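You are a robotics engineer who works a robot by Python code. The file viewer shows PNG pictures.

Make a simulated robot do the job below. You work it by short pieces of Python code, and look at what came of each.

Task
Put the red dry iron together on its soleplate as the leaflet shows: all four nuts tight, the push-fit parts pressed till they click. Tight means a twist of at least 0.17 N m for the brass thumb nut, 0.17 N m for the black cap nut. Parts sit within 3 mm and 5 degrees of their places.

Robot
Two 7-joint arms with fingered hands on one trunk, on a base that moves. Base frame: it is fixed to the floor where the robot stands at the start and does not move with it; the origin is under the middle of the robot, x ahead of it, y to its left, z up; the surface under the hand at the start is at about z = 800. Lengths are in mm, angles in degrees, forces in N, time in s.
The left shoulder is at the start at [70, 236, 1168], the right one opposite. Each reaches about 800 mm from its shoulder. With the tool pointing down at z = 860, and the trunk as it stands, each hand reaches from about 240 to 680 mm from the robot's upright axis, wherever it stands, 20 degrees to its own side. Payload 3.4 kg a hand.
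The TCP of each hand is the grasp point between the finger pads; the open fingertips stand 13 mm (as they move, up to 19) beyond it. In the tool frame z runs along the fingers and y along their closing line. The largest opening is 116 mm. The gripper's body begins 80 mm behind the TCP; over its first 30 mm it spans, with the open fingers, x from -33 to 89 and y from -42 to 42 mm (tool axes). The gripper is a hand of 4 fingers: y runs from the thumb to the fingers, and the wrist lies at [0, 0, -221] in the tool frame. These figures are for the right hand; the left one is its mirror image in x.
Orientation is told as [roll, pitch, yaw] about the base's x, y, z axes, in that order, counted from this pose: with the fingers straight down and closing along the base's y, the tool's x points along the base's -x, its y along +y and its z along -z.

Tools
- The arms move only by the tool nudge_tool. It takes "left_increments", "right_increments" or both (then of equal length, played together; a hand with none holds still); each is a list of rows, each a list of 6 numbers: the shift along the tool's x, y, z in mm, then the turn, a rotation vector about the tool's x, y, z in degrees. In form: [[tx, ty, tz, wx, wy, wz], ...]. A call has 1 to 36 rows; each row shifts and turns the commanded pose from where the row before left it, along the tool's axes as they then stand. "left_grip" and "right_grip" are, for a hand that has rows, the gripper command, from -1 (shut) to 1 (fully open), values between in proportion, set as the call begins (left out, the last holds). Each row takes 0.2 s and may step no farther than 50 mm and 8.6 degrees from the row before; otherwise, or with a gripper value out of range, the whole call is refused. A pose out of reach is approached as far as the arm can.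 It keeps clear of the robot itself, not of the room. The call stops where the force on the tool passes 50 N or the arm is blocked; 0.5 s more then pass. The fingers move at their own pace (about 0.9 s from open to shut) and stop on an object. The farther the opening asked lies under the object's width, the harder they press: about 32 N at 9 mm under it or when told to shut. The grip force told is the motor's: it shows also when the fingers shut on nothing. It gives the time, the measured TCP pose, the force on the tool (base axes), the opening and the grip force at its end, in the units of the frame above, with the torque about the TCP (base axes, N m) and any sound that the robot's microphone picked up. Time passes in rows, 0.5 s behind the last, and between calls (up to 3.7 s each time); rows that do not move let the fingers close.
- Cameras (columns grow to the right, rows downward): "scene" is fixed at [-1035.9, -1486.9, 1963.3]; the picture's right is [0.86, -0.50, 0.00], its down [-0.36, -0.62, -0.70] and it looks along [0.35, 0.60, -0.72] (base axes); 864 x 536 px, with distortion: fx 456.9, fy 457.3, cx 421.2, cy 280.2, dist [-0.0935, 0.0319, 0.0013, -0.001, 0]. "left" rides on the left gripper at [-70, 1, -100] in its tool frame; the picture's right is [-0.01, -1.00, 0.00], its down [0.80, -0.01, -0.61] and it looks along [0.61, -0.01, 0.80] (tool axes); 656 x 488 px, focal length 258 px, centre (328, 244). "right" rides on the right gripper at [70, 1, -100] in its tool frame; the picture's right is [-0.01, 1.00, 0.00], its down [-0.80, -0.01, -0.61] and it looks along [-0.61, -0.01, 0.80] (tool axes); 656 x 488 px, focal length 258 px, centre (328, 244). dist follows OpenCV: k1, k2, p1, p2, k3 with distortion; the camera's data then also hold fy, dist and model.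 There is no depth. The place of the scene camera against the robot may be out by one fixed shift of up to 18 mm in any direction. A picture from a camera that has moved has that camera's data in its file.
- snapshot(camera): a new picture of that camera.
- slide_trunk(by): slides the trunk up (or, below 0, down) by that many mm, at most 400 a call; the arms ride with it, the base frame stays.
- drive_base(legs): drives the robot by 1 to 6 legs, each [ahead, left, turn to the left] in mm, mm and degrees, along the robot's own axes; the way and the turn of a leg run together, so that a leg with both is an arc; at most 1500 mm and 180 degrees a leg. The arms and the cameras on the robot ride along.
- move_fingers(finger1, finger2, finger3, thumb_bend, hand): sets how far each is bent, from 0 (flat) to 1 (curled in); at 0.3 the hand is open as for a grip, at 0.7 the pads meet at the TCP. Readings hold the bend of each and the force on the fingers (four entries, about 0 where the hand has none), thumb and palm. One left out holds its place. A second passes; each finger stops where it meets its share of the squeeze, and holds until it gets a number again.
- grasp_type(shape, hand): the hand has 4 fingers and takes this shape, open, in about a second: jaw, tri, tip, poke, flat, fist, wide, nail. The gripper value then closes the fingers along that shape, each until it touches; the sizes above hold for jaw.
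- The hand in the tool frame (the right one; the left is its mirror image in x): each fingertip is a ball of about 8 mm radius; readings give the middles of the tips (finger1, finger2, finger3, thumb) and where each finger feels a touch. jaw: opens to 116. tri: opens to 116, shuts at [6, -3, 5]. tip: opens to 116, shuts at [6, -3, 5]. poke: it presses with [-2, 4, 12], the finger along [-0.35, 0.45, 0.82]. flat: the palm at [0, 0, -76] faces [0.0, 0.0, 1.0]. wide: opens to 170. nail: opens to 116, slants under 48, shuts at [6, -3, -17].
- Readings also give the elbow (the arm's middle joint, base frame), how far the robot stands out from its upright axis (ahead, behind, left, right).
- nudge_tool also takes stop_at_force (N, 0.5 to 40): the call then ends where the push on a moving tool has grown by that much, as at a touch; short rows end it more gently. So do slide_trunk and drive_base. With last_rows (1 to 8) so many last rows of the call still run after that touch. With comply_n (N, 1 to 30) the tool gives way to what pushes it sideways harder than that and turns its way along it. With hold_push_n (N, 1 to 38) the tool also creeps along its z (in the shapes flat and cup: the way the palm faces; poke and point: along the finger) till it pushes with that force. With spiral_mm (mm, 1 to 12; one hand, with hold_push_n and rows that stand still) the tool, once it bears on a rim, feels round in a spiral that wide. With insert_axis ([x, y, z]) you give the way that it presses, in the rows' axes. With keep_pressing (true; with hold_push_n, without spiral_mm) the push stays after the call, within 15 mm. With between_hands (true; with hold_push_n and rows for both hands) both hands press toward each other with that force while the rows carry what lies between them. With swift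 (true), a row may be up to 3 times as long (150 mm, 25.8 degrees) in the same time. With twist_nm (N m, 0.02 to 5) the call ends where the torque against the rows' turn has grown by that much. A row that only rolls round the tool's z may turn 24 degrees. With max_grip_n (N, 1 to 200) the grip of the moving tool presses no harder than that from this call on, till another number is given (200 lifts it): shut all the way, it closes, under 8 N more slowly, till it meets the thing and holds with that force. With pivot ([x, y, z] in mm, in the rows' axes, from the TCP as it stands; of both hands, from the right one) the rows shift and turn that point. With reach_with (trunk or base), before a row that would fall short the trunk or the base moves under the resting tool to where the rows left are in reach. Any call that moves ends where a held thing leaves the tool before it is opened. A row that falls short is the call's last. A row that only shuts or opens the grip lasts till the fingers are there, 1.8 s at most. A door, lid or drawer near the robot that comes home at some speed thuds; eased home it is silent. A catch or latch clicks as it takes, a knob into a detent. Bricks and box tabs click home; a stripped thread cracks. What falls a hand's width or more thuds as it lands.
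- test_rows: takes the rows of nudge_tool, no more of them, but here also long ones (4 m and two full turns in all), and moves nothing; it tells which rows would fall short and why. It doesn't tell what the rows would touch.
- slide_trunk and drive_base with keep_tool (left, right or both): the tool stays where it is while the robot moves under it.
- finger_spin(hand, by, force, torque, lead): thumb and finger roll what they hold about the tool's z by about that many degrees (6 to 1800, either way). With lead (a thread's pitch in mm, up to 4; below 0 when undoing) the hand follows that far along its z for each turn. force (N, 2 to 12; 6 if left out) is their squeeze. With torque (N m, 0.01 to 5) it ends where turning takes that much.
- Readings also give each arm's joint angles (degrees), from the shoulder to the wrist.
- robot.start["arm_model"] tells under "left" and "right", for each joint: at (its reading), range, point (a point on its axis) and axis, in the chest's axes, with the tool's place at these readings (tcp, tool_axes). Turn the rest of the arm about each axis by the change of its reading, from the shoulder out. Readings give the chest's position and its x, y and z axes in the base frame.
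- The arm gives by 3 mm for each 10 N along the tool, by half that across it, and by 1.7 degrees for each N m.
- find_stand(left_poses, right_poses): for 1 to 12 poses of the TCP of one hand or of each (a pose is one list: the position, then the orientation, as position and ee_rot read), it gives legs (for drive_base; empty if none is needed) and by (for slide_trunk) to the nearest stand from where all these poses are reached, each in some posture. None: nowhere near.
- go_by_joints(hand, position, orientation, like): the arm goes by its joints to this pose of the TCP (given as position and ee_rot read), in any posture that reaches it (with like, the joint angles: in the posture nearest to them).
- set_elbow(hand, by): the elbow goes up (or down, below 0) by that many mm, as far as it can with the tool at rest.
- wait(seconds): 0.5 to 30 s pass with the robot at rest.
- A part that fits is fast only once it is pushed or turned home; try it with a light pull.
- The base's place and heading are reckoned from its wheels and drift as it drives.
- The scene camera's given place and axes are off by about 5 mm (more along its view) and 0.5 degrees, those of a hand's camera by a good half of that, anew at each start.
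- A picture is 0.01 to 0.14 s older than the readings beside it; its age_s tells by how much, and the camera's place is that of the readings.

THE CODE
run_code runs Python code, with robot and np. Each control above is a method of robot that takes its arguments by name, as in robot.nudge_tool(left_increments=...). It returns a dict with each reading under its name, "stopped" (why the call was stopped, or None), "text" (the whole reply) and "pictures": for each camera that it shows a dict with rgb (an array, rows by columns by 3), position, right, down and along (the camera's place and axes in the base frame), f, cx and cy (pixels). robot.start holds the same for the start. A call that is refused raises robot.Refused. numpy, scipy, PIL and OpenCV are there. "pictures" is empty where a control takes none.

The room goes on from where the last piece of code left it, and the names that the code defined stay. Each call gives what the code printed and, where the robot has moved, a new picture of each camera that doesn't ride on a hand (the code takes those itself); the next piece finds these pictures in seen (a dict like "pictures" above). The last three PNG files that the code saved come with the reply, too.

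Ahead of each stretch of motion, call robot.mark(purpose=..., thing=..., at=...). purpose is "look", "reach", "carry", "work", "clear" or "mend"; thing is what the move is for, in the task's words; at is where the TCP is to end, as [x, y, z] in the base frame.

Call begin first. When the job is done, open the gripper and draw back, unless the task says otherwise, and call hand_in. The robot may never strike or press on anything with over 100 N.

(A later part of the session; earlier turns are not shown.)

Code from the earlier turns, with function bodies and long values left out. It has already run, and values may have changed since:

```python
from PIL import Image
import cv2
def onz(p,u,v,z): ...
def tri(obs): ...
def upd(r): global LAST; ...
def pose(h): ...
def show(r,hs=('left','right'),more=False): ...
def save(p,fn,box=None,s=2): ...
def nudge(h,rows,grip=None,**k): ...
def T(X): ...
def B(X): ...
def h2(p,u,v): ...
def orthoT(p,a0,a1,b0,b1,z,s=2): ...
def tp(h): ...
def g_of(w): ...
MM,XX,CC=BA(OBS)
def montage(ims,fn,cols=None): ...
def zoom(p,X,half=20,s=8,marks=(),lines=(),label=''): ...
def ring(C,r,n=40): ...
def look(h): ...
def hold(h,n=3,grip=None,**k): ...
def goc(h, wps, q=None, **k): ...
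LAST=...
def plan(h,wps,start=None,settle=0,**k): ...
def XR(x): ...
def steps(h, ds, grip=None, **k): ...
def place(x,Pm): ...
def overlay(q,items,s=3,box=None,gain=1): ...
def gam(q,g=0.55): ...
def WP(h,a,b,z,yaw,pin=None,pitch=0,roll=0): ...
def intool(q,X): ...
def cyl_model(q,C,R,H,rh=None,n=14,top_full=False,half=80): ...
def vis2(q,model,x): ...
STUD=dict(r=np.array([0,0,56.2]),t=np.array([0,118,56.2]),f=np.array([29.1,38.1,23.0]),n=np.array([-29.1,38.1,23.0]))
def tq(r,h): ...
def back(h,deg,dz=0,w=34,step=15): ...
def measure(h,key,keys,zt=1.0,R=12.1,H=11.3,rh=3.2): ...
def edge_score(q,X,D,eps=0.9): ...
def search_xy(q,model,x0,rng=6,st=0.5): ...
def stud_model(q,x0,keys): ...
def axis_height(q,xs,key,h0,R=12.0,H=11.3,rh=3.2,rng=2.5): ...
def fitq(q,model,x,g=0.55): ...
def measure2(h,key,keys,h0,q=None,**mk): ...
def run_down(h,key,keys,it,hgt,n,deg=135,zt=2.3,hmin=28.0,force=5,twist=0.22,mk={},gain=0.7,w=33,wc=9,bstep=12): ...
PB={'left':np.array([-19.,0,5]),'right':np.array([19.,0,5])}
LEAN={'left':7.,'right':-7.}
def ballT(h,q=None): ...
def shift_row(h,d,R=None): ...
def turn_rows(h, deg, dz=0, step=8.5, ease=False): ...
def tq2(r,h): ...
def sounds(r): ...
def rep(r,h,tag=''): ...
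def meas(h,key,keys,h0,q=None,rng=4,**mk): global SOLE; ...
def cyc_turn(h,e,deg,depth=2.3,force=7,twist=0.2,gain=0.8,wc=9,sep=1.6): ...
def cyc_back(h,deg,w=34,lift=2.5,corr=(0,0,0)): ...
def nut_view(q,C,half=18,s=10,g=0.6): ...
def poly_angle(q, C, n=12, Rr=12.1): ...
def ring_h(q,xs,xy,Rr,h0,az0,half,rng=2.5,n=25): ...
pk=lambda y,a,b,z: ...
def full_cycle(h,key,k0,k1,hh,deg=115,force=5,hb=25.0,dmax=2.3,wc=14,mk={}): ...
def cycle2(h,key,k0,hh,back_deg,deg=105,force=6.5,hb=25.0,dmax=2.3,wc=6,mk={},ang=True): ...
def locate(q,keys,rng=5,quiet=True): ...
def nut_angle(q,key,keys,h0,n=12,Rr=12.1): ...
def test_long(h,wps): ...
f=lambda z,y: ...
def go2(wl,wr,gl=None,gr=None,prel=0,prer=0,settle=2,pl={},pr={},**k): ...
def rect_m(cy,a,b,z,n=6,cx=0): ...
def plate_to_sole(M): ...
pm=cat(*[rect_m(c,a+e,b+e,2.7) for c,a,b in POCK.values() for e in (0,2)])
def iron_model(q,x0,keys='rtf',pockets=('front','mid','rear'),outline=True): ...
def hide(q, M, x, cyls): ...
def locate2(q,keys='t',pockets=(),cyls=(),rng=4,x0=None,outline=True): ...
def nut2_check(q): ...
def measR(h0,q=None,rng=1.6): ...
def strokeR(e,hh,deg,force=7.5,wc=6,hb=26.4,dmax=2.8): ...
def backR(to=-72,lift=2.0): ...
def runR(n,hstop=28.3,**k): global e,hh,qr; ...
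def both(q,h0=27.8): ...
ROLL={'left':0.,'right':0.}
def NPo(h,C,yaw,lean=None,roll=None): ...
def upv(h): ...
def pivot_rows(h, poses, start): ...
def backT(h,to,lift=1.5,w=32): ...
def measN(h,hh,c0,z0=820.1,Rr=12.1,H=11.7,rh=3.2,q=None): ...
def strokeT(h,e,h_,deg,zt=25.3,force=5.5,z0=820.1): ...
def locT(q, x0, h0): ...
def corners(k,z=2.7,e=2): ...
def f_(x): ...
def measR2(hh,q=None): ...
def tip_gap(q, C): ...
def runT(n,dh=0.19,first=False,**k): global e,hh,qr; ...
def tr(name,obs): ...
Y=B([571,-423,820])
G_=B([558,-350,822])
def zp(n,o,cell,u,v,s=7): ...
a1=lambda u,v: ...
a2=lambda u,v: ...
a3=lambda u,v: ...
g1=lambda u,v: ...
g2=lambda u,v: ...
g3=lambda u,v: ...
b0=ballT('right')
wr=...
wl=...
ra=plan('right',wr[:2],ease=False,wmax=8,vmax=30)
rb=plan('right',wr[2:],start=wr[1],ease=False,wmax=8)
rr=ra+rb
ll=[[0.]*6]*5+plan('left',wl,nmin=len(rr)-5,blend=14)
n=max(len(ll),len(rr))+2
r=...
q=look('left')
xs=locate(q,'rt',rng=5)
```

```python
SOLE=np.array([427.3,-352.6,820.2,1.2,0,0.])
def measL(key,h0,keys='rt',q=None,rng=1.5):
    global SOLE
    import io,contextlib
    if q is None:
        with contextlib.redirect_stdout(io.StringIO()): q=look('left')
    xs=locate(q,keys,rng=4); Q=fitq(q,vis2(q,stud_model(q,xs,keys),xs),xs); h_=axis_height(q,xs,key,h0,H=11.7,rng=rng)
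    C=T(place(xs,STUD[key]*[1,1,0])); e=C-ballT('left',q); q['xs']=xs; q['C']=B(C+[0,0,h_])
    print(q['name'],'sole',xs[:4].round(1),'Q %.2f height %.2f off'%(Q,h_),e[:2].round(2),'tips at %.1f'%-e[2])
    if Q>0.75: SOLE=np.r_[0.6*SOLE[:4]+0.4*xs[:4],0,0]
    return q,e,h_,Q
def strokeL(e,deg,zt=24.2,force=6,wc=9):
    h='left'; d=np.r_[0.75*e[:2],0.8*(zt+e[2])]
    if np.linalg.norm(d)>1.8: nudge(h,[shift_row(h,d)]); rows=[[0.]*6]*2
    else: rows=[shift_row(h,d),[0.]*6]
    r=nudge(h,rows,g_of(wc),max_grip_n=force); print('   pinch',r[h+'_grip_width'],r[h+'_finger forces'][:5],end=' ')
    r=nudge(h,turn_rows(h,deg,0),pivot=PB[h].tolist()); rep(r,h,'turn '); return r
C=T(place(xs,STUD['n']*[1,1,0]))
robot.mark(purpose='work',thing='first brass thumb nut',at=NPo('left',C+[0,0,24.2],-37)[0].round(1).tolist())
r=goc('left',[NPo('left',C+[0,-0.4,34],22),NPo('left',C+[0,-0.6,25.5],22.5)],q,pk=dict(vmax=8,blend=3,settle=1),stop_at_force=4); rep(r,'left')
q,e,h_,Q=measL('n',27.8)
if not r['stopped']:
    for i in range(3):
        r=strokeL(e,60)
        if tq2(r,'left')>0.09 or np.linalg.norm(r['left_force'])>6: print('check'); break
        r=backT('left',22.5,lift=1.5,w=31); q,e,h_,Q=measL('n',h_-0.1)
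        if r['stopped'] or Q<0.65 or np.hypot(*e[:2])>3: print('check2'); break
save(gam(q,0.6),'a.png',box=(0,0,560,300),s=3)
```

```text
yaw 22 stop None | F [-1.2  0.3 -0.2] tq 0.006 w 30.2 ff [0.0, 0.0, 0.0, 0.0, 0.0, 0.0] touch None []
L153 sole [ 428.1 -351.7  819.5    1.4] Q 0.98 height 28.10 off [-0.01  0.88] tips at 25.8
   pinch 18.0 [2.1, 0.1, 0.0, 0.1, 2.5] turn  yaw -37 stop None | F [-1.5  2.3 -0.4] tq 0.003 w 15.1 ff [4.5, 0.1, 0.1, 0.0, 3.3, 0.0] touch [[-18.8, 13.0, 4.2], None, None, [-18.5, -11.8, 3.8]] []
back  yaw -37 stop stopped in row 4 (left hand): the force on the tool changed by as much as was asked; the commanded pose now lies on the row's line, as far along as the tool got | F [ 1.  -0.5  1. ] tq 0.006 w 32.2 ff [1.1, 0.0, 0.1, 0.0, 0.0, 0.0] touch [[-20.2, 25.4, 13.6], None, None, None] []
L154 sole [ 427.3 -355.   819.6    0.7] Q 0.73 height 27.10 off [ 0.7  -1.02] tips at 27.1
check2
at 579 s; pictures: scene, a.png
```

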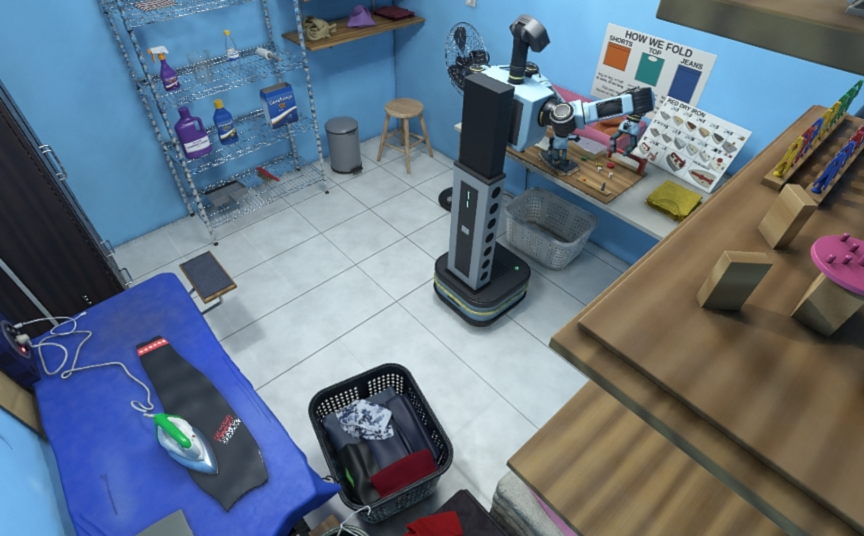

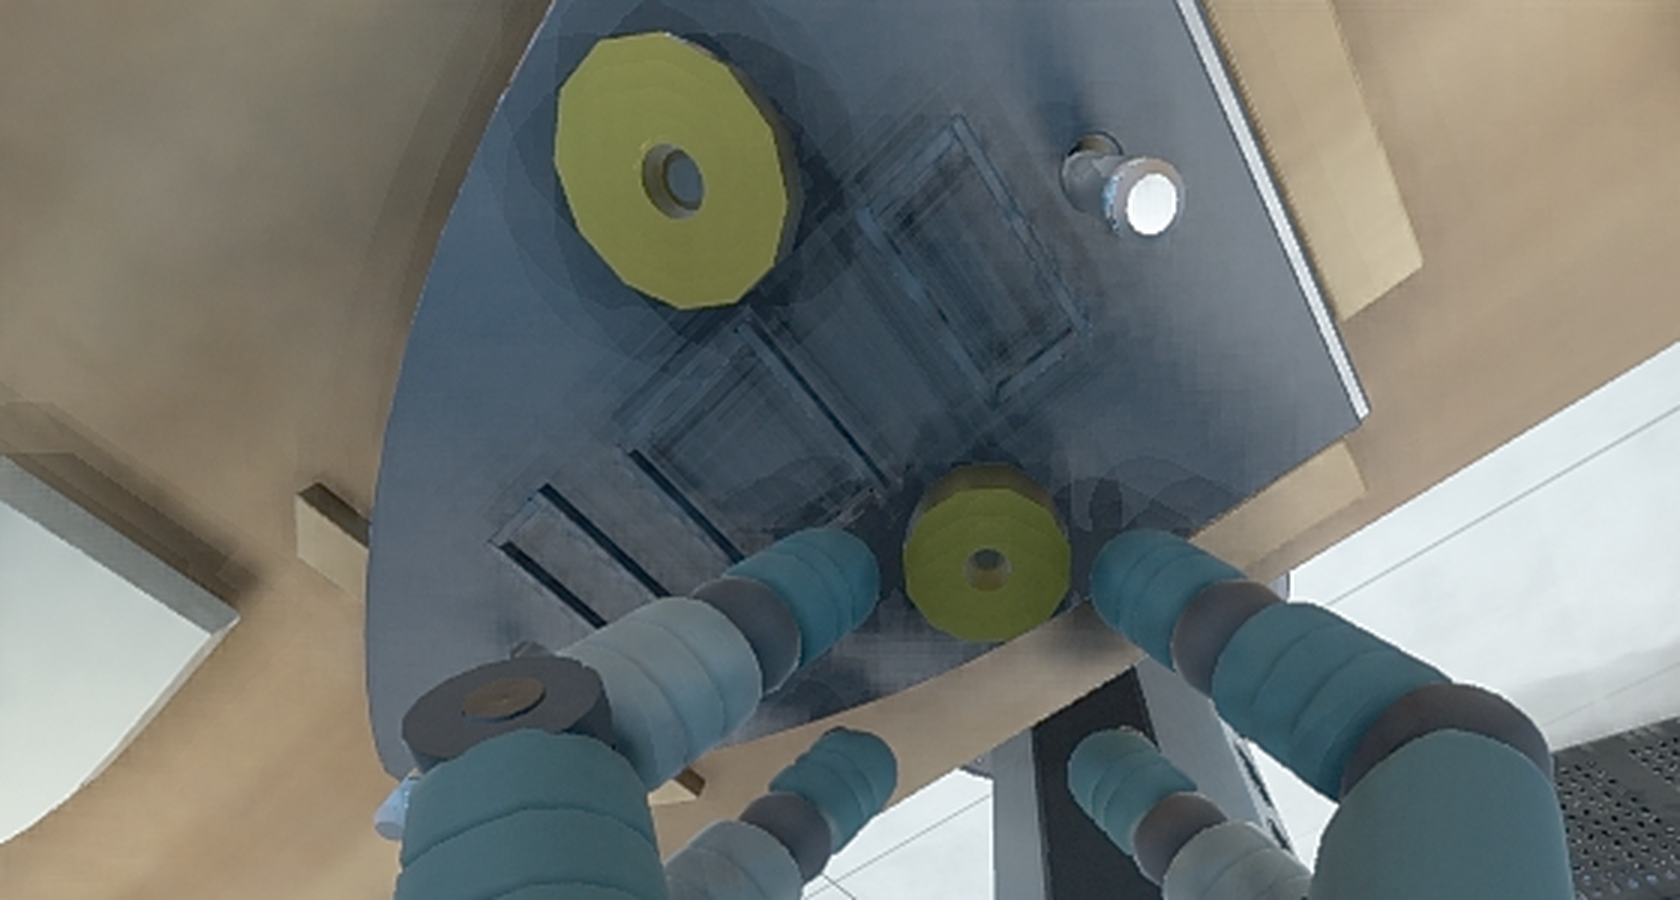

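```python
def backL(h,to,lift=3.0,down=2.6,w=31,ease=True):
    u=upv(h)
    if ease: nudge(h,[[*(u*lift).tolist(),0,0,0]],g_of(20))
    rows=turn_rows(h,-((to-tp(h)[1][2])%360)); rows=[[0.]*6]+rows
    for k in (-1,-2): rows[k]=[*(np.array(rows[k][:3])-u*down/2).tolist(),*rows[k][3:]]
    r=nudge(h,rows+[[0.]*6],g_of(w),pivot=PB[h].tolist(),stop_at_force=6)
    if r['stopped']: rep(r,h,'back ')
    return r
HS=[]
def runL(n,key='n',y0=21,y1=-36,zt=24.2,keys='rt',**k):
    global q,e,h_
    for i in range(n):
        r=strokeL(e,tp('left')[1][2]-y1,zt=zt,**k)
        if tq2(r,'left')>0.09 or np.linalg.norm(r['left_force'])>6.5: print('check'); return
        r=backL('left',y0); q,e,h_,Q=measL(key,h_-0.1,keys); HS.append(round(h_,2))
        if r['stopped'] or Q<0.65 or np.hypot(*e[:2])>3: print('check2'); return
r=nudge('left',[shift_row('left',[0,0,1.0])]); r=backL('left',21,down=2.6,ease=False); q,e,h_,Q=measL('n',27.7)
if not r['stopped']: runL(5)
print(HS)
```

```text
L155 sole [ 427.  -355.1  819.9    1.2] Q 0.93 height 28.05 off [ 1.24 -1.85] tips at 24.4
   pinch 21.6 [4.9, 0.0, 0.1, 0.0, 4.5] turn  yaw -36 stop None | F [-5.   5.4  0.2] tq 0.092 w 19.6 ff [7.9, 0.0, 0.0, 0.0, 3.3, 0.0] touch [[-20.6, 12.5, 3.3], None, None, [-21.3, -12.4, 3.9]] []
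check
[]
at 584 s; pictures: scene
```

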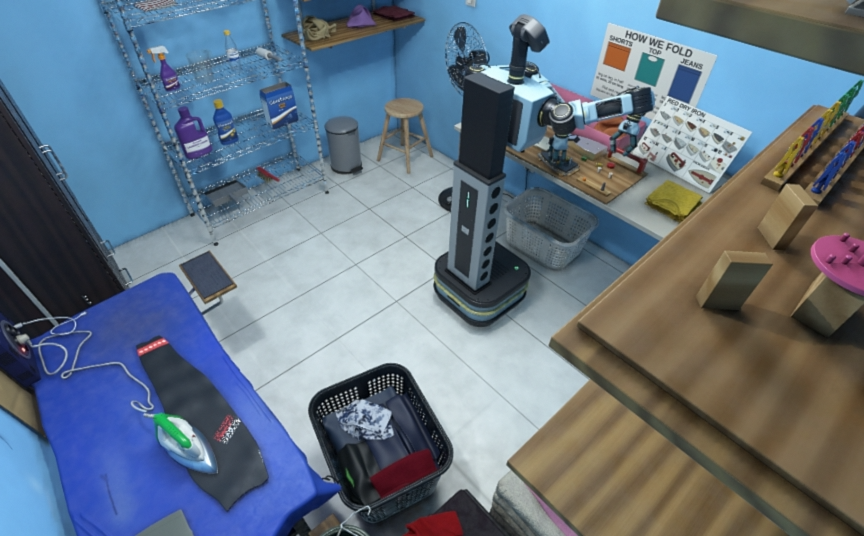

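```python
q,e,h_,Q=measL('n',27.7,'r'); xs=q['xs']; p,Q_=XR(xs); t,R=q['tool']; tips=t+q['tips']@R.T
print([(Q_.T@(x-p)).round(1).tolist() for x in tips], q['tips'].tolist(), poly_angle(q,q['C']))
im=orthoT(gam(q,0.5),xs[0]-60,xs[0]+25,xs[1]-10,xs[1]+90,xs[2]+17,s=10); 
for X in list(place(xs,plate_to_sole(pm)[0]))+list(tips):
    c=T(X); cv2.circle(im,(int((xs[1]+90-c[1])*10),int((xs[0]+25-c[0])*10)),2,(255,0,0),-1)
for X in tips: c=T(X); cv2.circle(im,(int((xs[1]+90-c[1])*10),int((xs[0]+25-c[0])*10)),80,(255,255,0),1)
Image.fromarray(im).save('a.png')
```

```text
L156 sole [ 428.9 -354.1  821.6    1.2] Q 0.73 height 26.20 off [ 2.52 -1.77] tips at 23.2
[[-21.2, 53.2, 24.3], [-56.8, 69.2, 26.7], [-66.2, 56.3, 27.3], [-41.9, 25.1, 24.1]] [[-19.3, 16.8, 3.9], [18.8, 8.1, 1.8], [18.5, -7.8, 1.3], [-19.7, -18.0, 4.1]] (np.float64(10.5), np.float32(0.48345017))
at 584 s; pictures: a.png
```

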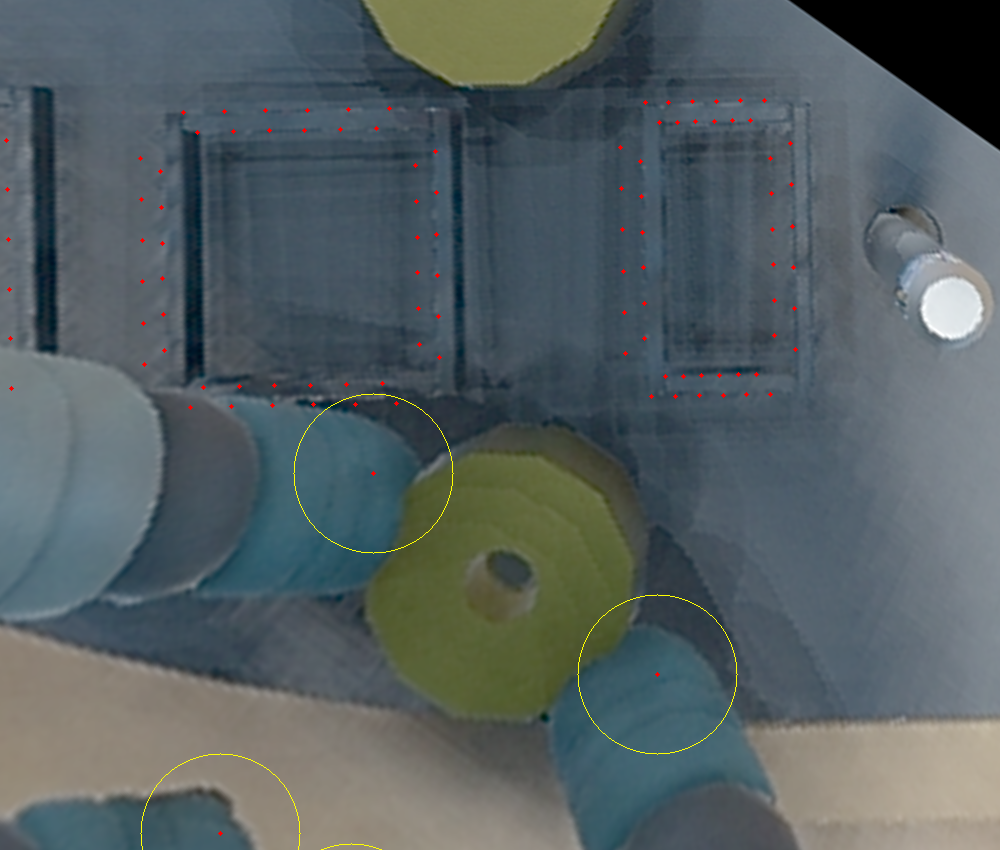

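```python
def runL(n,key='n',y0=21,y1=-38,zt=24.2,keys='rt',start_back=False,**k):
    global q,e,h_
    for i in range(n):
        if start_back or i>0:
            r=backL('left',y0); q,e,hm,Q=measL(key,h_-0.1,keys); HS.append(round(hm,2)); h_=0.5*(h_-0.1)+0.5*hm
            if r['stopped'] or Q<0.65 or np.hypot(*e[:2])>3.5: print('check2'); return
        r=strokeL(e,tp('left')[1][2]-y1,zt=zt,**k); Fs=np.linalg.norm(r['left_force'])
        if tq2(r,'left')>0.07+0.008*Fs or Fs>9: print('check'); return
h_=27.8; runL(7,start_back=True,force=4.5); print(HS)
```

```text
L157 sole [ 428.1 -355.1  820.     1.1] Q 1.00 height 27.90 off [ 0.48 -0.49] tips at 24.8
   pinch 22.5 [3.3, 0.0, 0.0, 0.0, 3.3] turn  yaw -38 stop None | F [-3.9  4.4  1.8] tq 0.099 w 19.1 ff [6.9, 0.0, 0.1, 0.0, 3.0, 0.1] touch [[-20.4, 12.6, 3.5], None, None, [-20.5, -12.2, 4.1]] []
L158 sole [ 427.6 -353.5  820.2    1.4] Q 0.91 height 27.95 off [-0.76  0.53] tips at 24.8
   pinch 19.6 [3.1, 0.0, 0.1, 0.1, 3.9] turn  yaw -38 stop None | F [-0.7  1.6  0.5] tq -0.016 w 18.2 ff [3.4, 0.0, 0.1, 0.0, 2.8, 0.1] touch [[-19.5, 12.2, 4.4], None, None, [-20.5, -12.4, 4.8]] []
L159 sole [ 426.8 -354.9  819.4    1.3] Q 0.89 height 27.93 off [ 0.31 -0.19] tips at 24.0
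   pinch 17.9 [1.7, 0.1, 0.0, 0.0, 2.0] turn  yaw -38 stop None | F [-0.5  0.1  1. ] tq 0.014 w 13.3 ff [1.3, 0.0, 0.0, 0.0, 1.7, 0.1] touch [[-17.7, 11.4, 4.1], None, None, [-19.0, -12.2, 3.6]] []
L160 sole [ 427.9 -354.7  820.1    1.2] Q 0.98 height 28.12 off [-0.23 -0.39] tips at 24.4
   pinch 20.2 [2.9, 0.0, 0.0, 0.0, 3.2] turn  yaw -38 stop None | F [ 0.4 -0.5  0. ] tq 0.052 w 17.5 ff [1.6, 0.0, 0.1, 0.1, 1.1, 0.0] touch [[-19.0, 11.8, 3.8], None, None, [-18.7, -10.9, 3.7]] []
L161 sole [ 427.8 -353.9  819.9    1.2] Q 0.95 height 28.17 off [0.02 0.35] tips at 25.8
   pinch 20.2 [0.1, 0.0, 0.0, 0.0, 0.2] turn  yaw -38 stop None | F [ 0.7 -0.5  0.5] tq 0.020 w 14.8 ff [2.9, 0.0, 0.1, 0.0, 2.2, 0.1] touch [[-19.2, 11.6, 4.3], None, None, [-18.6, -11.1, 5.0]] []
L162 sole [ 429.  -354.1  818.6    1.4] Q 0.98 height 28.00 off [ 0.08 -0.3 ] tips at 24.3
   pinch 19.2 [3.7, 0.0, 0.0, 0.1, 3.4] turn  yaw -38 stop None | F [ 0.6 -0.4  0.1] tq 0.039 w 13.0 ff [3.2, 0.1, 0.1, 0.0, 2.2, 0.0] touch [[-18.6, 11.6, 3.7], None, None, [-17.7, -11.0, 4.0]] []
L163 sole [ 428.7 -354.   820.4    1.4] Q 1.00 height 28.00 off [0.19 0.54] tips at 24.3
   pinch 19.1 [4.3, 0.0, 0.1, 0.1, 4.4] turn  yaw -38 stop None | F [ 0.   0.7 -0.2] tq 0.029 w 16.0 ff [3.5, 0.0, 0.1, 0.0, 3.2, 0.0] touch [[-19.2, 11.4, 4.3], None, None, [-19.2, -11.2, 4.3]] []
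[np.float64(27.9), np.float64(27.95), np.float64(27.92), np.float64(28.12), np.float64(28.17), np.float64(28.0), np.float64(28.0)]
at 631 s; pictures: scene
```

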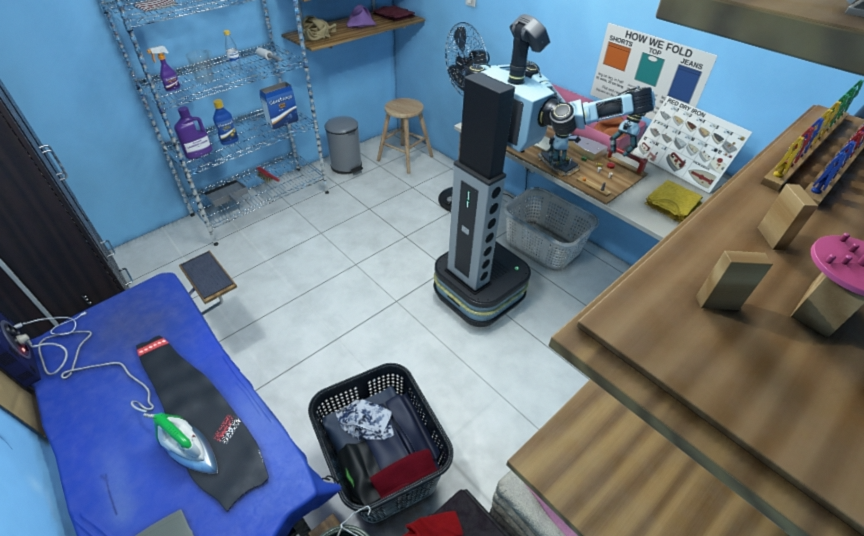

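```python
ims=[]
for n in ['L152','L153','L154','L155','L157','L158','L159','L160','L161','L162','L163']:
    qq=CC[n]; xs=qq.get('xs'); xs=locate(qq,'rt',rng=4) if xs is None else xs
    Cn=place(xs,STUD['n']*[1,1,0]+[0,0,28.0]) if n!='L154' else qq['C']; a,c=poly_angle(qq,Cn)
    im=nut_view(qq,Cn,half=17,s=10,g=0.5); cv2.putText(im,'%s %.1f'%(n,a-1.2),(4,16),0,0.6,(255,255,0),1); ims.append(im)
q=look('left'); xs=locate(q,'r',rng=4); Cn=place(xs,STUD['n']*[1,1,0]+[0,0,28.0]); im=nut_view(q,Cn,half=17,s=10,g=0.5); cv2.putText(im,'now %.1f'%(poly_angle(q,Cn)[0]-1.2),(4,16),0,0.6,(255,255,0),1); ims.append(im)
montage(ims,'a.png',4)
```

```text
L164 tool(T) [ 382.37 -305.84  849.63] [ -0.29   0.29 -37.79] read [ 382.1 -306.4  849.9]
at 631 s; pictures: a.png
```

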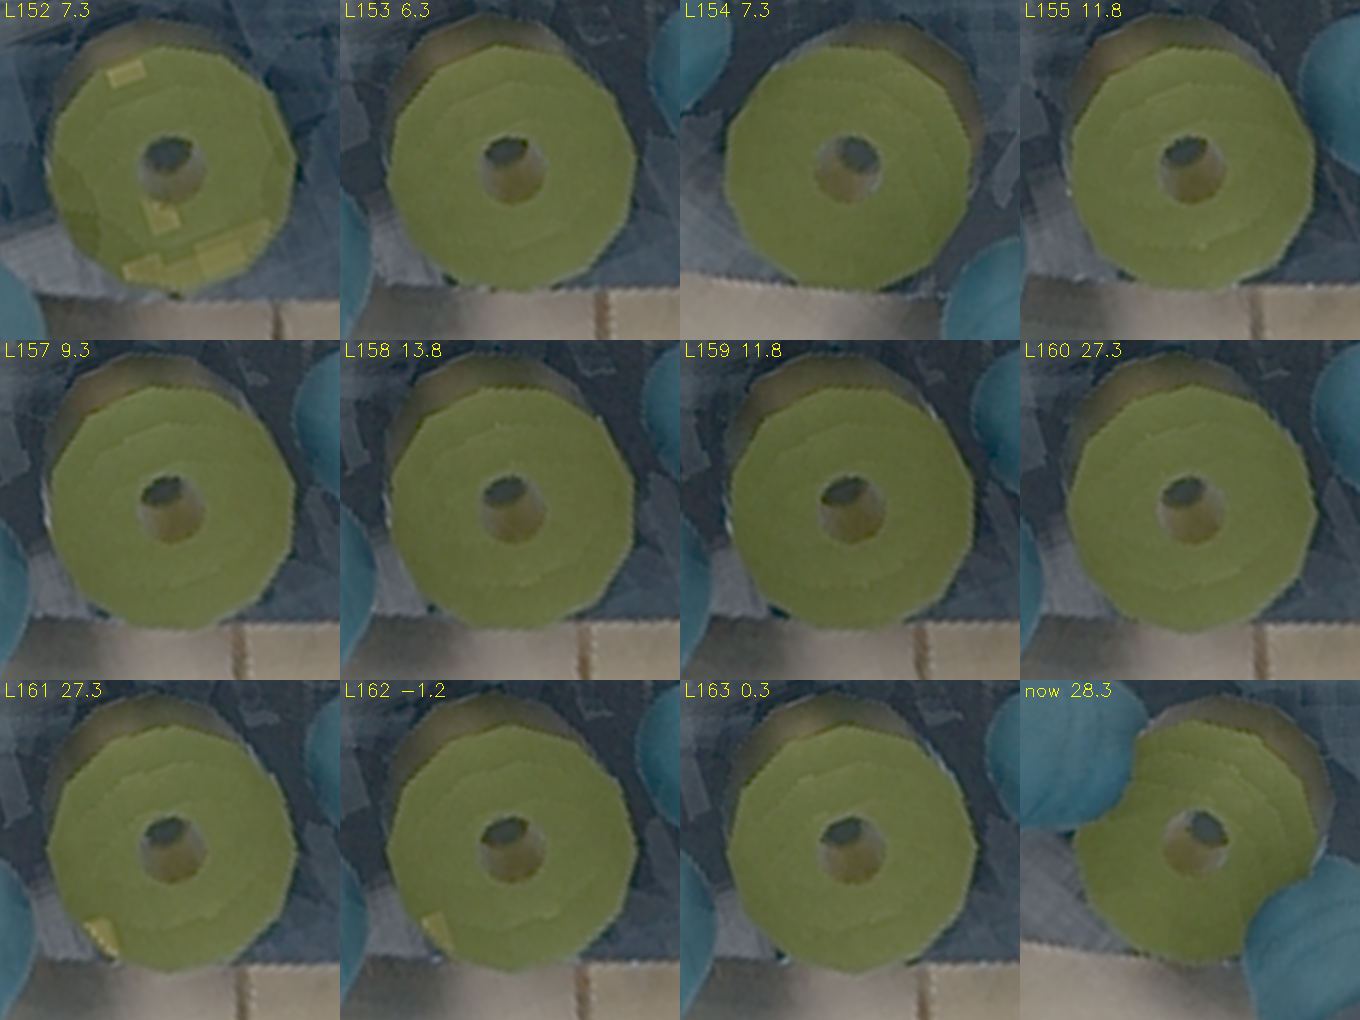

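```python
LOG=[]
_upd=upd
def upd(r):
    LOG.append(r['text']); 
    for l in r['text'].split('\n'):
        if not l.startswith(('left_','right_','clock','trunk travel','robot x','stands out','chest','left joints','right joints','stopped')) and l.strip(): print('  ||',l[:300])
    return _upd(r)
print([k for k in robot.start.keys()])
robot.mark(purpose='work',thing='first brass thumb nut',at=(pose('left')[0]+[0,0,3]).round(1).tolist())
r=hold('left',2,g_of(5),max_grip_n=8); rep(r,'left','grip')
r=steps('left',[[0,0,1]]*3+[[0,0,0]]*2); rep(r,'left','pull'); print(r.get('left_mean force'),r['left_fingertips'])
q,e,hm,Q=measL('n',29,'r',rng=3); print(intool(q,q['C']).round(2))
save(gam(q,0.5),'a.png',box=(150,0,450,260),s=4)
```

```text
['stopped', 'text', 'clock', 'left_position', 'left_ee_rot', 'left_force', 'left_torque', 'left_grip_width', 'left_finger_force', 'left_shape', 'left_bend', 'left_finger forces', 'left_fingertips', 'left_joint angles', 'left_elbow', 'right_position', 'right_ee_rot', 'right_force', 'right_torque', 'right_grip_width', 'right_finger_force', 'right_shape', 'right_bend', 'right_finger forces', 'right_fingertips', 'right_joint angles', 'right_elbow', 'trunk travel left (down, up)', 'robot x, y, heading', 'stands out', 'chest position', 'chest axes', 'pictures', 'arm_model']
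grip yaw -38 stop None | F [ 0.1  0.3 -0.6] tq 0.024 w 14.8 ff [7.5, 0.0, 0.0, 0.0, 6.9, 0.0] touch [[-19.3, 11.8, 3.9], None, None, [-18.7, -11.3, 3.4]] []
pull yaw -38 stop None | F [-2.  -0.5 -4.6] tq 0.020 w 13.8 ff [6.5, 0.0, 0.1, 0.0, 8.0, 0.0] touch [[-19.2, 11.8, 4.4], None, None, [-19.0, -12.2, 4.6]] []
[-1.79, -0.89, -5.02] [[-18.7, 16.6, 3.9], [17.7, 6.1, 2.5], [19.0, -7.1, 2.4], [-19.8, -15.9, 4.9]]
L165 sole [ 427.  -353.5  821.5    1.3] Q 0.77 height 26.20 off [ 0.17 -0.1 ] tips at 24.8
[-19.18   0.02   3.56]
at 632 s; pictures: scene, a.png
```

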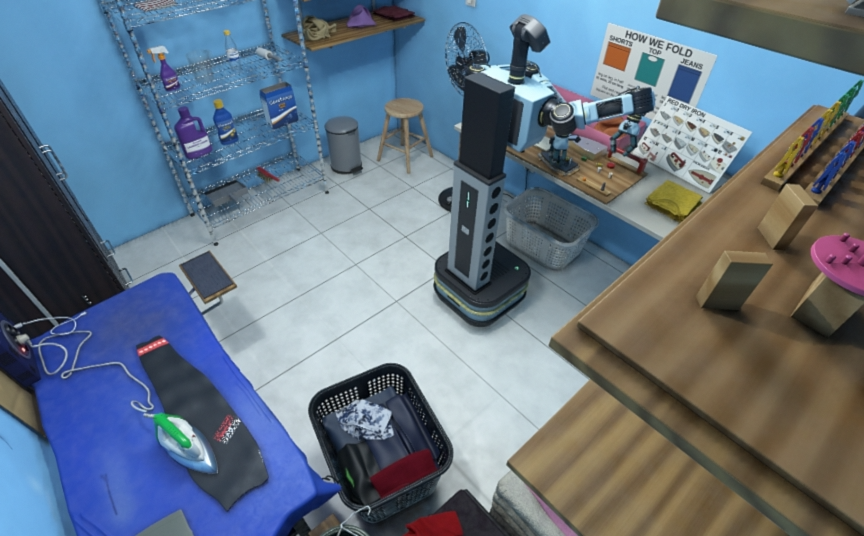

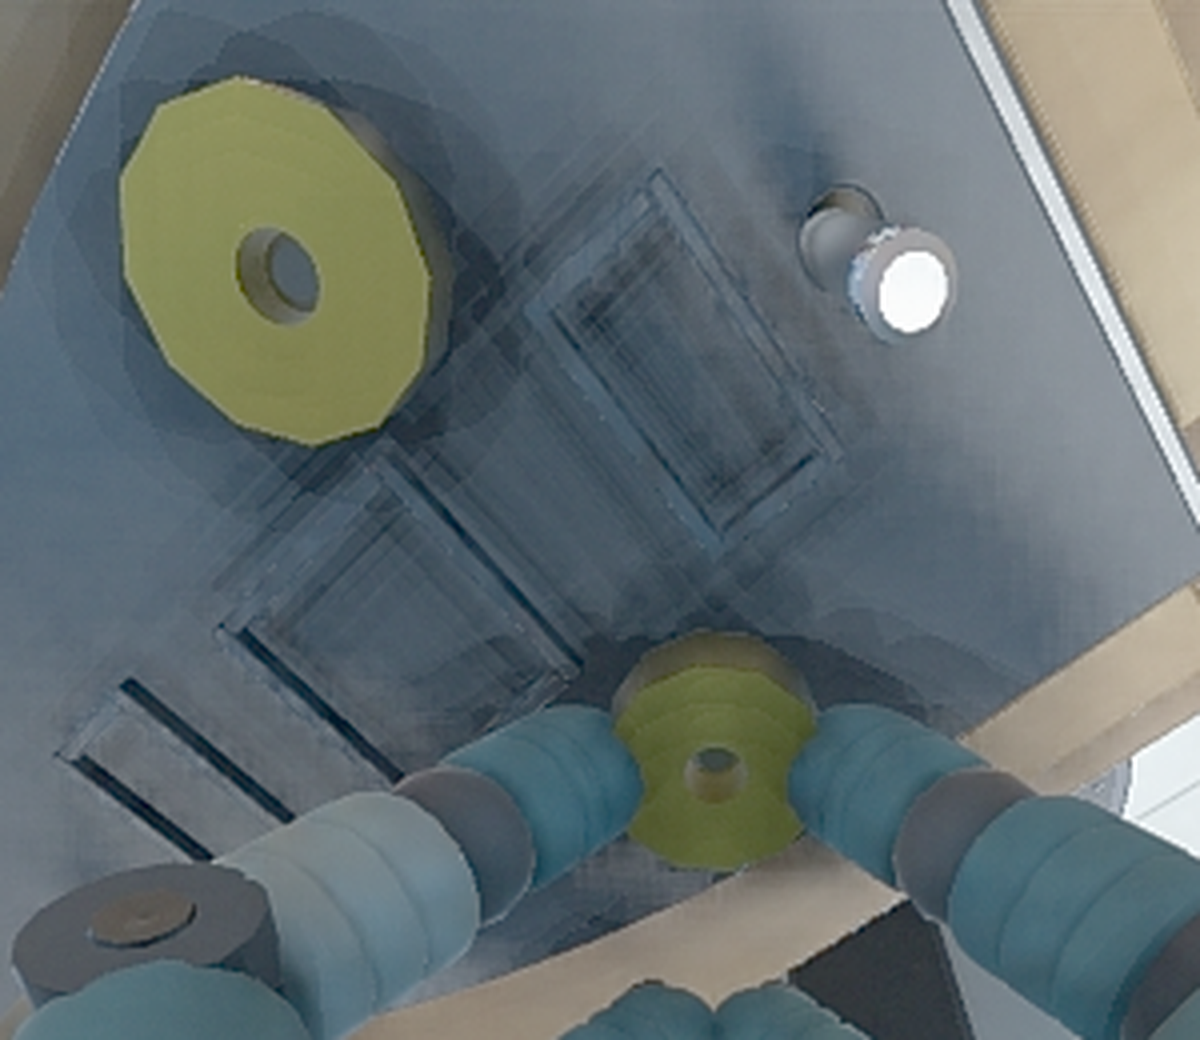

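```python
r=nudge('left',[[0.]*6],g_of(20)); r=backL('left',21,down=3.0,ease=False); q,e,hm,Q=measL('n',28.0)
def ang(q,keys,key='n',h0=28.0):
    xs=locate(q,keys,rng=4); Cn=place(xs,STUD[key]*[1,1,0]+[0,0,h0]); M=vis2(q,cyl_model(q,Cn,12.1,11.7,3.2,n=18,top_full=True),np.r_[T(Cn),0,0,0])
    x=search_xy(gam(q),M,np.r_[T(Cn),0,0,0],1.5,0.2); Cn=B(x[:3]); a,c=poly_angle(q,Cn); return a-1.2,Cn
a,Cn=ang(q,'rt'); print('angle',a); ims=[nut_view(q,Cn,half=17)]
d=np.r_[0.75*e[:2],0.8*(24.0+e[2])]
r=nudge('left',[shift_row('left',d)]+[[0.]*6]*3,g_of(5),max_grip_n=9); rep(r,'left','pinch')
for i in range(8):
    q=look('left'); a,Cn=ang(q,'r'); print('      angle %.1f'%a,q['tips'][[0,3],1],intool(q,Cn).round(1)); ims.append(nut_view(q,Cn,half=17))
    if i==7 or tq2(r,'left')>0.23: break
    r=nudge('left',turn_rows('left',8.4,0,step=4.2),pivot=PB['left'].tolist()); rep(r,'left','step ')
montage(ims,'a.png',5)
```

```text
back  yaw -38 stop stopped in row 1 (left hand): the force on the tool changed by as much as was asked; the commanded pose now lies on the row's line, as far along as the tool got | F [0.7 0.4 1.5] tq -0.044 w 30.2 ff [0.1, 0.0, 0.0, 0.0, 0.0, 0.1] touch None []
L166 sole [ 427.9 -354.9  821.3    1.4] Q 0.86 height 26.50 off [-0.79 -0.04] tips at 25.7
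angle 14.8
pinch yaw -38 stop None | F [-0.7  0.2  0. ] tq -0.015 w 13.6 ff [3.2, 0.0, 0.0, 0.0, 3.5, 0.1] touch [[-19.0, 13.3, 4.2], None, None, [-19.4, -10.3, 4.4]] []
L167 tool(T) [ 381.33 -306.57  848.61] [ -0.25   0.27 -37.86] read [ 380.7 -305.3  849.1]
      angle 10.3 [ 16.5 -14.6] [-20.9   1.2  -1. ]
step  yaw -46 stop None | F [-1.6  1.5 -0.2] tq -0.008 w 12.8 ff [4.8, 0.0, 0.1, 0.0, 4.6, 0.1] touch [[-20.1, 13.5, 4.5], None, None, [-19.7, -10.3, 3.6]] []
L168 tool(T) [ 383.61 -303.15  848.31] [ -0.3    0.52 -46.22] read [ 383.4 -303.3  848. ]
      angle 12.8 [ 15.  -13.2] [-22.1   1.1  -2.3]
step  yaw -55 stop None | F [-4.1  3.4 -0.2] tq 0.085 w 10.9 ff [8.5, 0.0, 0.0, 0.0, 7.9, 0.0] touch [[-19.9, 12.3, 4.4], None, None, [-19.1, -10.6, 4.2]] []
L169 tool(T) [ 385.91 -300.05  849.75] [ -0.55   0.39 -54.44] read [ 384.9 -300.2  849. ]
      angle 11.8 [ 13.2 -13.4] [-22.3   0.7  -0.3]
step  yaw -63 stop None | F [-4.2  5.3 -1. ] tq 0.094 w 10.8 ff [9.6, 0.0, 0.0, 0.1, 8.0, 0.0] touch [[-19.4, 13.1, 3.5], None, None, [-19.3, -9.4, 4.3]] []
L170 tool(T) [ 387.3  -297.23  850.96] [ -0.3    0.4  -62.75] read [ 387.  -297.5  851.3]
      angle 9.8 [ 13.2 -13.4] [-23.5   0.8  -0.5]
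step  yaw -71 stop None | F [-2.9  7.5  1.8] tq 0.045 w 10.8 ff [10.1, 0.0, 0.0, 0.0, 8.2, 0.1] touch [[-19.1, 11.5, 4.6], None, None, [-18.5, -10.0, 4.2]] []
L171 tool(T) [ 389.48 -295.67  849.51] [ -0.4    0.36 -71.11] read [ 390.2 -296.3  849.8]
      angle 24.3 [ 13.2 -11.5] [-23.4   1.3   0. ]
step  yaw -80 stop None | F [-1.8  7.9  0. ] tq -0.013 w 10.8 ff [8.4, 0.0, 0.0, 0.0, 9.3, 0.0] touch [[-18.7, 11.6, 3.7], None, None, [-18.7, -9.6, 3.8]] []
L172 tool(T) [ 393.27 -294.47  850.53] [ -0.48   0.12 -79.67] read [ 394.  -295.1  850.3]
      angle 18.3 [ 12.4 -11.5] [-23.3   0.9   1.2]
step  yaw -88 stop None | F [-2.6  8.9  0.7] tq 0.064 w 11.0 ff [0.0, 0.1, 0.0, 0.0, 0.0, 0.1] touch None []
L173 tool(T) [ 397.6  -294.58  850.59] [ -0.51  -0.07 -88.  ] read [ 397.4 -293.5  849.9]
      angle 2.3 [ 13.6 -11.7] [-24.1   1.6   1. ]
step  yaw -97 stop None | F [0.1 9.7 3.8] tq -0.139 w 11.0 ff [6.1, 0.1, 0.1, 0.0, 10.2, 0.0] touch [[-18.6, 10.7, 4.3], None, None, [-19.5, -10.7, 4.3]] []
L174 tool(T) [ 400.16 -293.34  849.79] [ -0.54  -0.41 -96.7 ] read [ 400.6 -294.2  851.5]
      angle 17.3 [ 12.5 -13.4] [-23.1  -0.2   1.3]
at 648 s; pictures: scene, a.png
```

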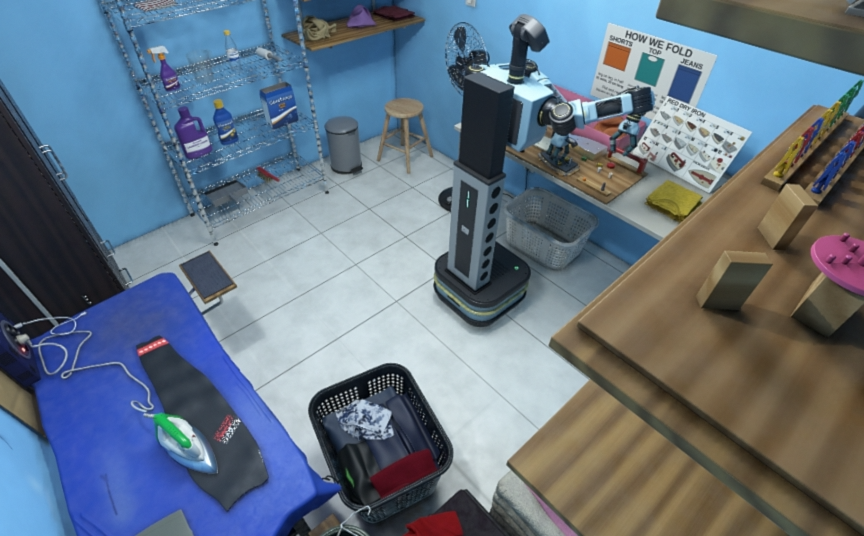

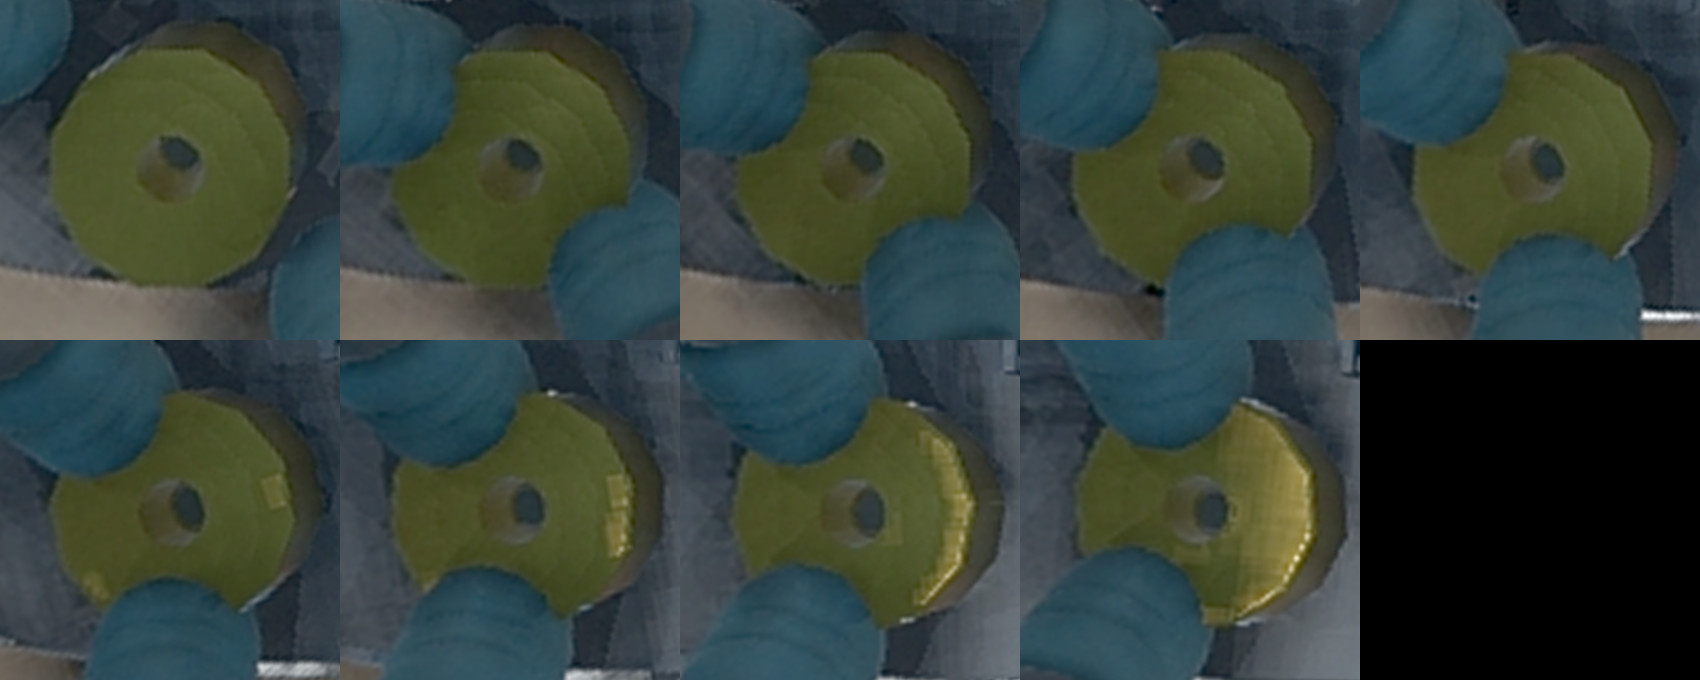

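```python
nudge('left',[shift_row('left',[0,0,3.0]),[0.]*6],g_of(20))
r=backL('left',14,down=1.5,w=33,ease=False); q,e,hm,Q=measL('n',28.0)
a,Cn=ang(q,'rt'); print('angle',a); ims=[nut_view(q,Cn,half=17)]
assert not r['stopped'] and Q>0.7
d=np.r_[0.8*e[:2],0.85*(24.8+e[2])]
nudge('left',[shift_row('left',d)]); q,e,hm,Q=measL('n',28.0)
r=nudge('left',[shift_row('left',np.r_[0.6*e[:2],0])]+[[0.]*6]*3,g_of(3),max_grip_n=13); rep(r,'left','pinch')
for i in range(7):
    q=look('left'); a,Cn=ang(q,'rt'); print('      angle %.1f'%a,q['tips'][[0,3],1],intool(q,Cn).round(1)); ims.append(nut_view(q,Cn,half=17))
    if i==6 or tq2(r,'left')>0.26 or np.linalg.norm(r['left_force'])>9: break
    r=nudge('left',turn_rows('left',7,0,step=3.5),pivot=PB['left'].tolist(),twist_nm=0.25); rep(r,'left','step ')
montage(ims,'a.png',4)
```

```text
L175 sole [ 427.4 -353.9  821.2    1.6] Q 0.93 height 28.15 off [0.18 0.12] tips at 26.2
angle 14.8
L176 sole [ 428.2 -356.3  819.6    1.5] Q 0.98 height 28.05 off [ 0.16 -0.9 ] tips at 24.7
pinch yaw 14 stop None | F [ 0.2  0.4 -0.1] tq -0.036 w 14.1 ff [12.8, 0.0, 0.0, 0.0, 12.8, 0.1] touch [[-18.2, 11.2, 4.7], None, None, [-18.6, -11.4, 3.9]] []
L177 tool(T) [ 379.69 -323.14  849.25] [-0.08  0.64 14.14] read [ 378.  -322.1  849.8]
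      angle 14.3 [ 17.8 -17.2] [-19.   -0.2   1.3]
step  yaw 8 stop None | F [-1.1  1.  -0.7] tq 0.148 w 14.2 ff [14.0, 0.0, 0.0, 0.1, 12.7, 0.1] touch [[-18.5, 12.8, 4.8], None, None, [-18.1, -11.7, 3.8]] []
L178 tool(T) [ 379.28 -319.38  848.94] [0.08 0.71 7.42] read [ 378.4 -320.5  849.8]
      angle 16.3 [ 17.8 -16.6] [-19.1   0.1   1.3]
step  yaw 1 stop None | F [-2.   0.8 -0.2] tq 0.235 w 14.2 ff [15.3, 0.1, 0.0, 0.1, 14.7, 0.0] touch [[-19.3, 12.0, 5.1], None, None, [-18.2, -11.9, 3.9]] []
L179 tool(T) [ 379.   -317.64  849.65] [-0.3   0.62  0.57] read [ 378.2 -318.2  849.7]
      angle 14.8 [ 17.8 -16.6] [-18.9  -0.1   1.5]
step  yaw -6 stop None | F [-0.4  0.7  0.3] tq 0.318 w 14.1 ff [16.3, 0.1, 0.0, 0.0, 15.8, 0.0] touch [[-20.0, 11.5, 4.5], None, None, [-18.0, -12.1, 4.6]] []
L180 tool(T) [ 380.04 -314.75  850.24] [-0.08  0.7  -6.13] read [ 378.8 -316.5  849.7]
      angle 17.3 [ 17.8 -16.7] [-18.7   0.3   1.5]
at 658 s; pictures: scene, a.png
```

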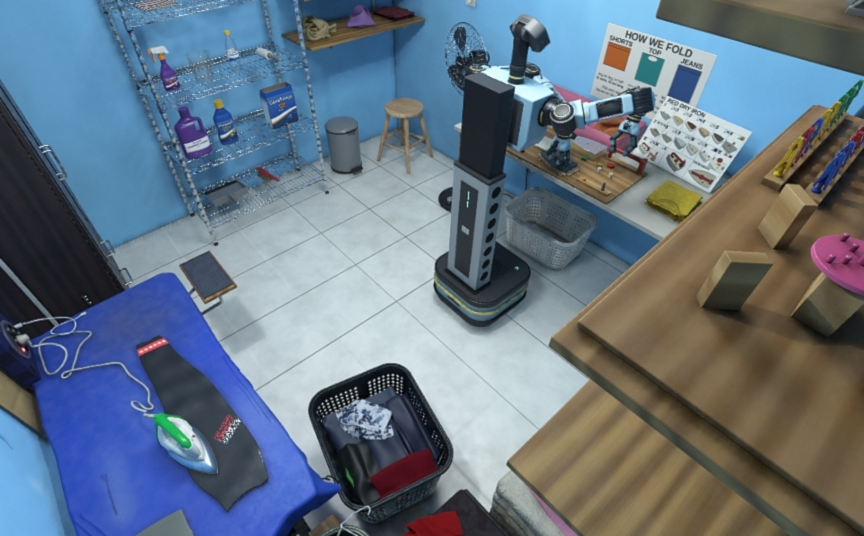

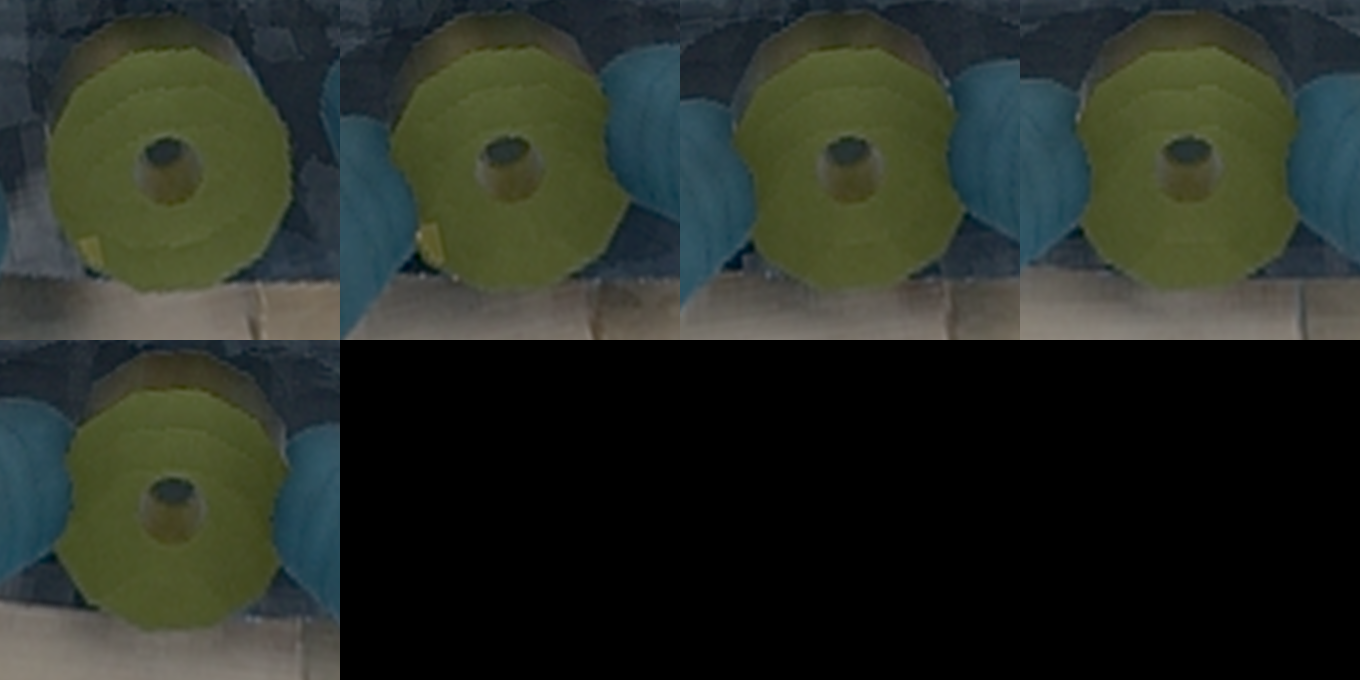

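```python
print(LAST['clock'],tp('left'))
b0=ballT('left'); y0=tp('left')[1][2]; Fn=T(place(SOLE,STUD['f']*[1,1,0])); print(Fn)
wps=[NPo('left',b0+[0,0,20],y0+3),NPo('left',b0+[4,0,48],y0+6)]
PB['left']=np.array([19.,0,5])
wps+=[NPo('left',Fn+[-4,0,72],16),NPo('left',Fn+[0,0,56],18),NPo('left',Fn+[0,0,38],18)]
robot.mark(purpose='reach',thing='second brass thumb nut',at=NPo('left',Fn+[0,0,25],18)[0].round(1).tolist())
rows=[[0.]*6]*2+plan('left',wps,vmax=20,blend=8,settle=2)
r=nudge('left',rows,g_of(33)); rep(r,'left')
q=look('left'); save(gam(q,0.6),'a.png',s=2)
```

```text
658.3 (array([ 378.75788335, -316.48639118,  849.7       ]), array([-0.1,  0.8, -6.1]))
[ 456.02107254 -316.16115255  820.38415334]
 yaw 17 stop None | F [0.4 0.1 0.1] tq -0.030 w 32.6 ff [0.0, 0.1, 0.0, 0.0, 0.0, 0.0] touch None []
L181 tool(T) [ 474.09 -309.17  863.28] [-0.06 -0.49 17.06] read [ 473.9 -311.2  862.8]
at 662 s; pictures: scene, a.png
```

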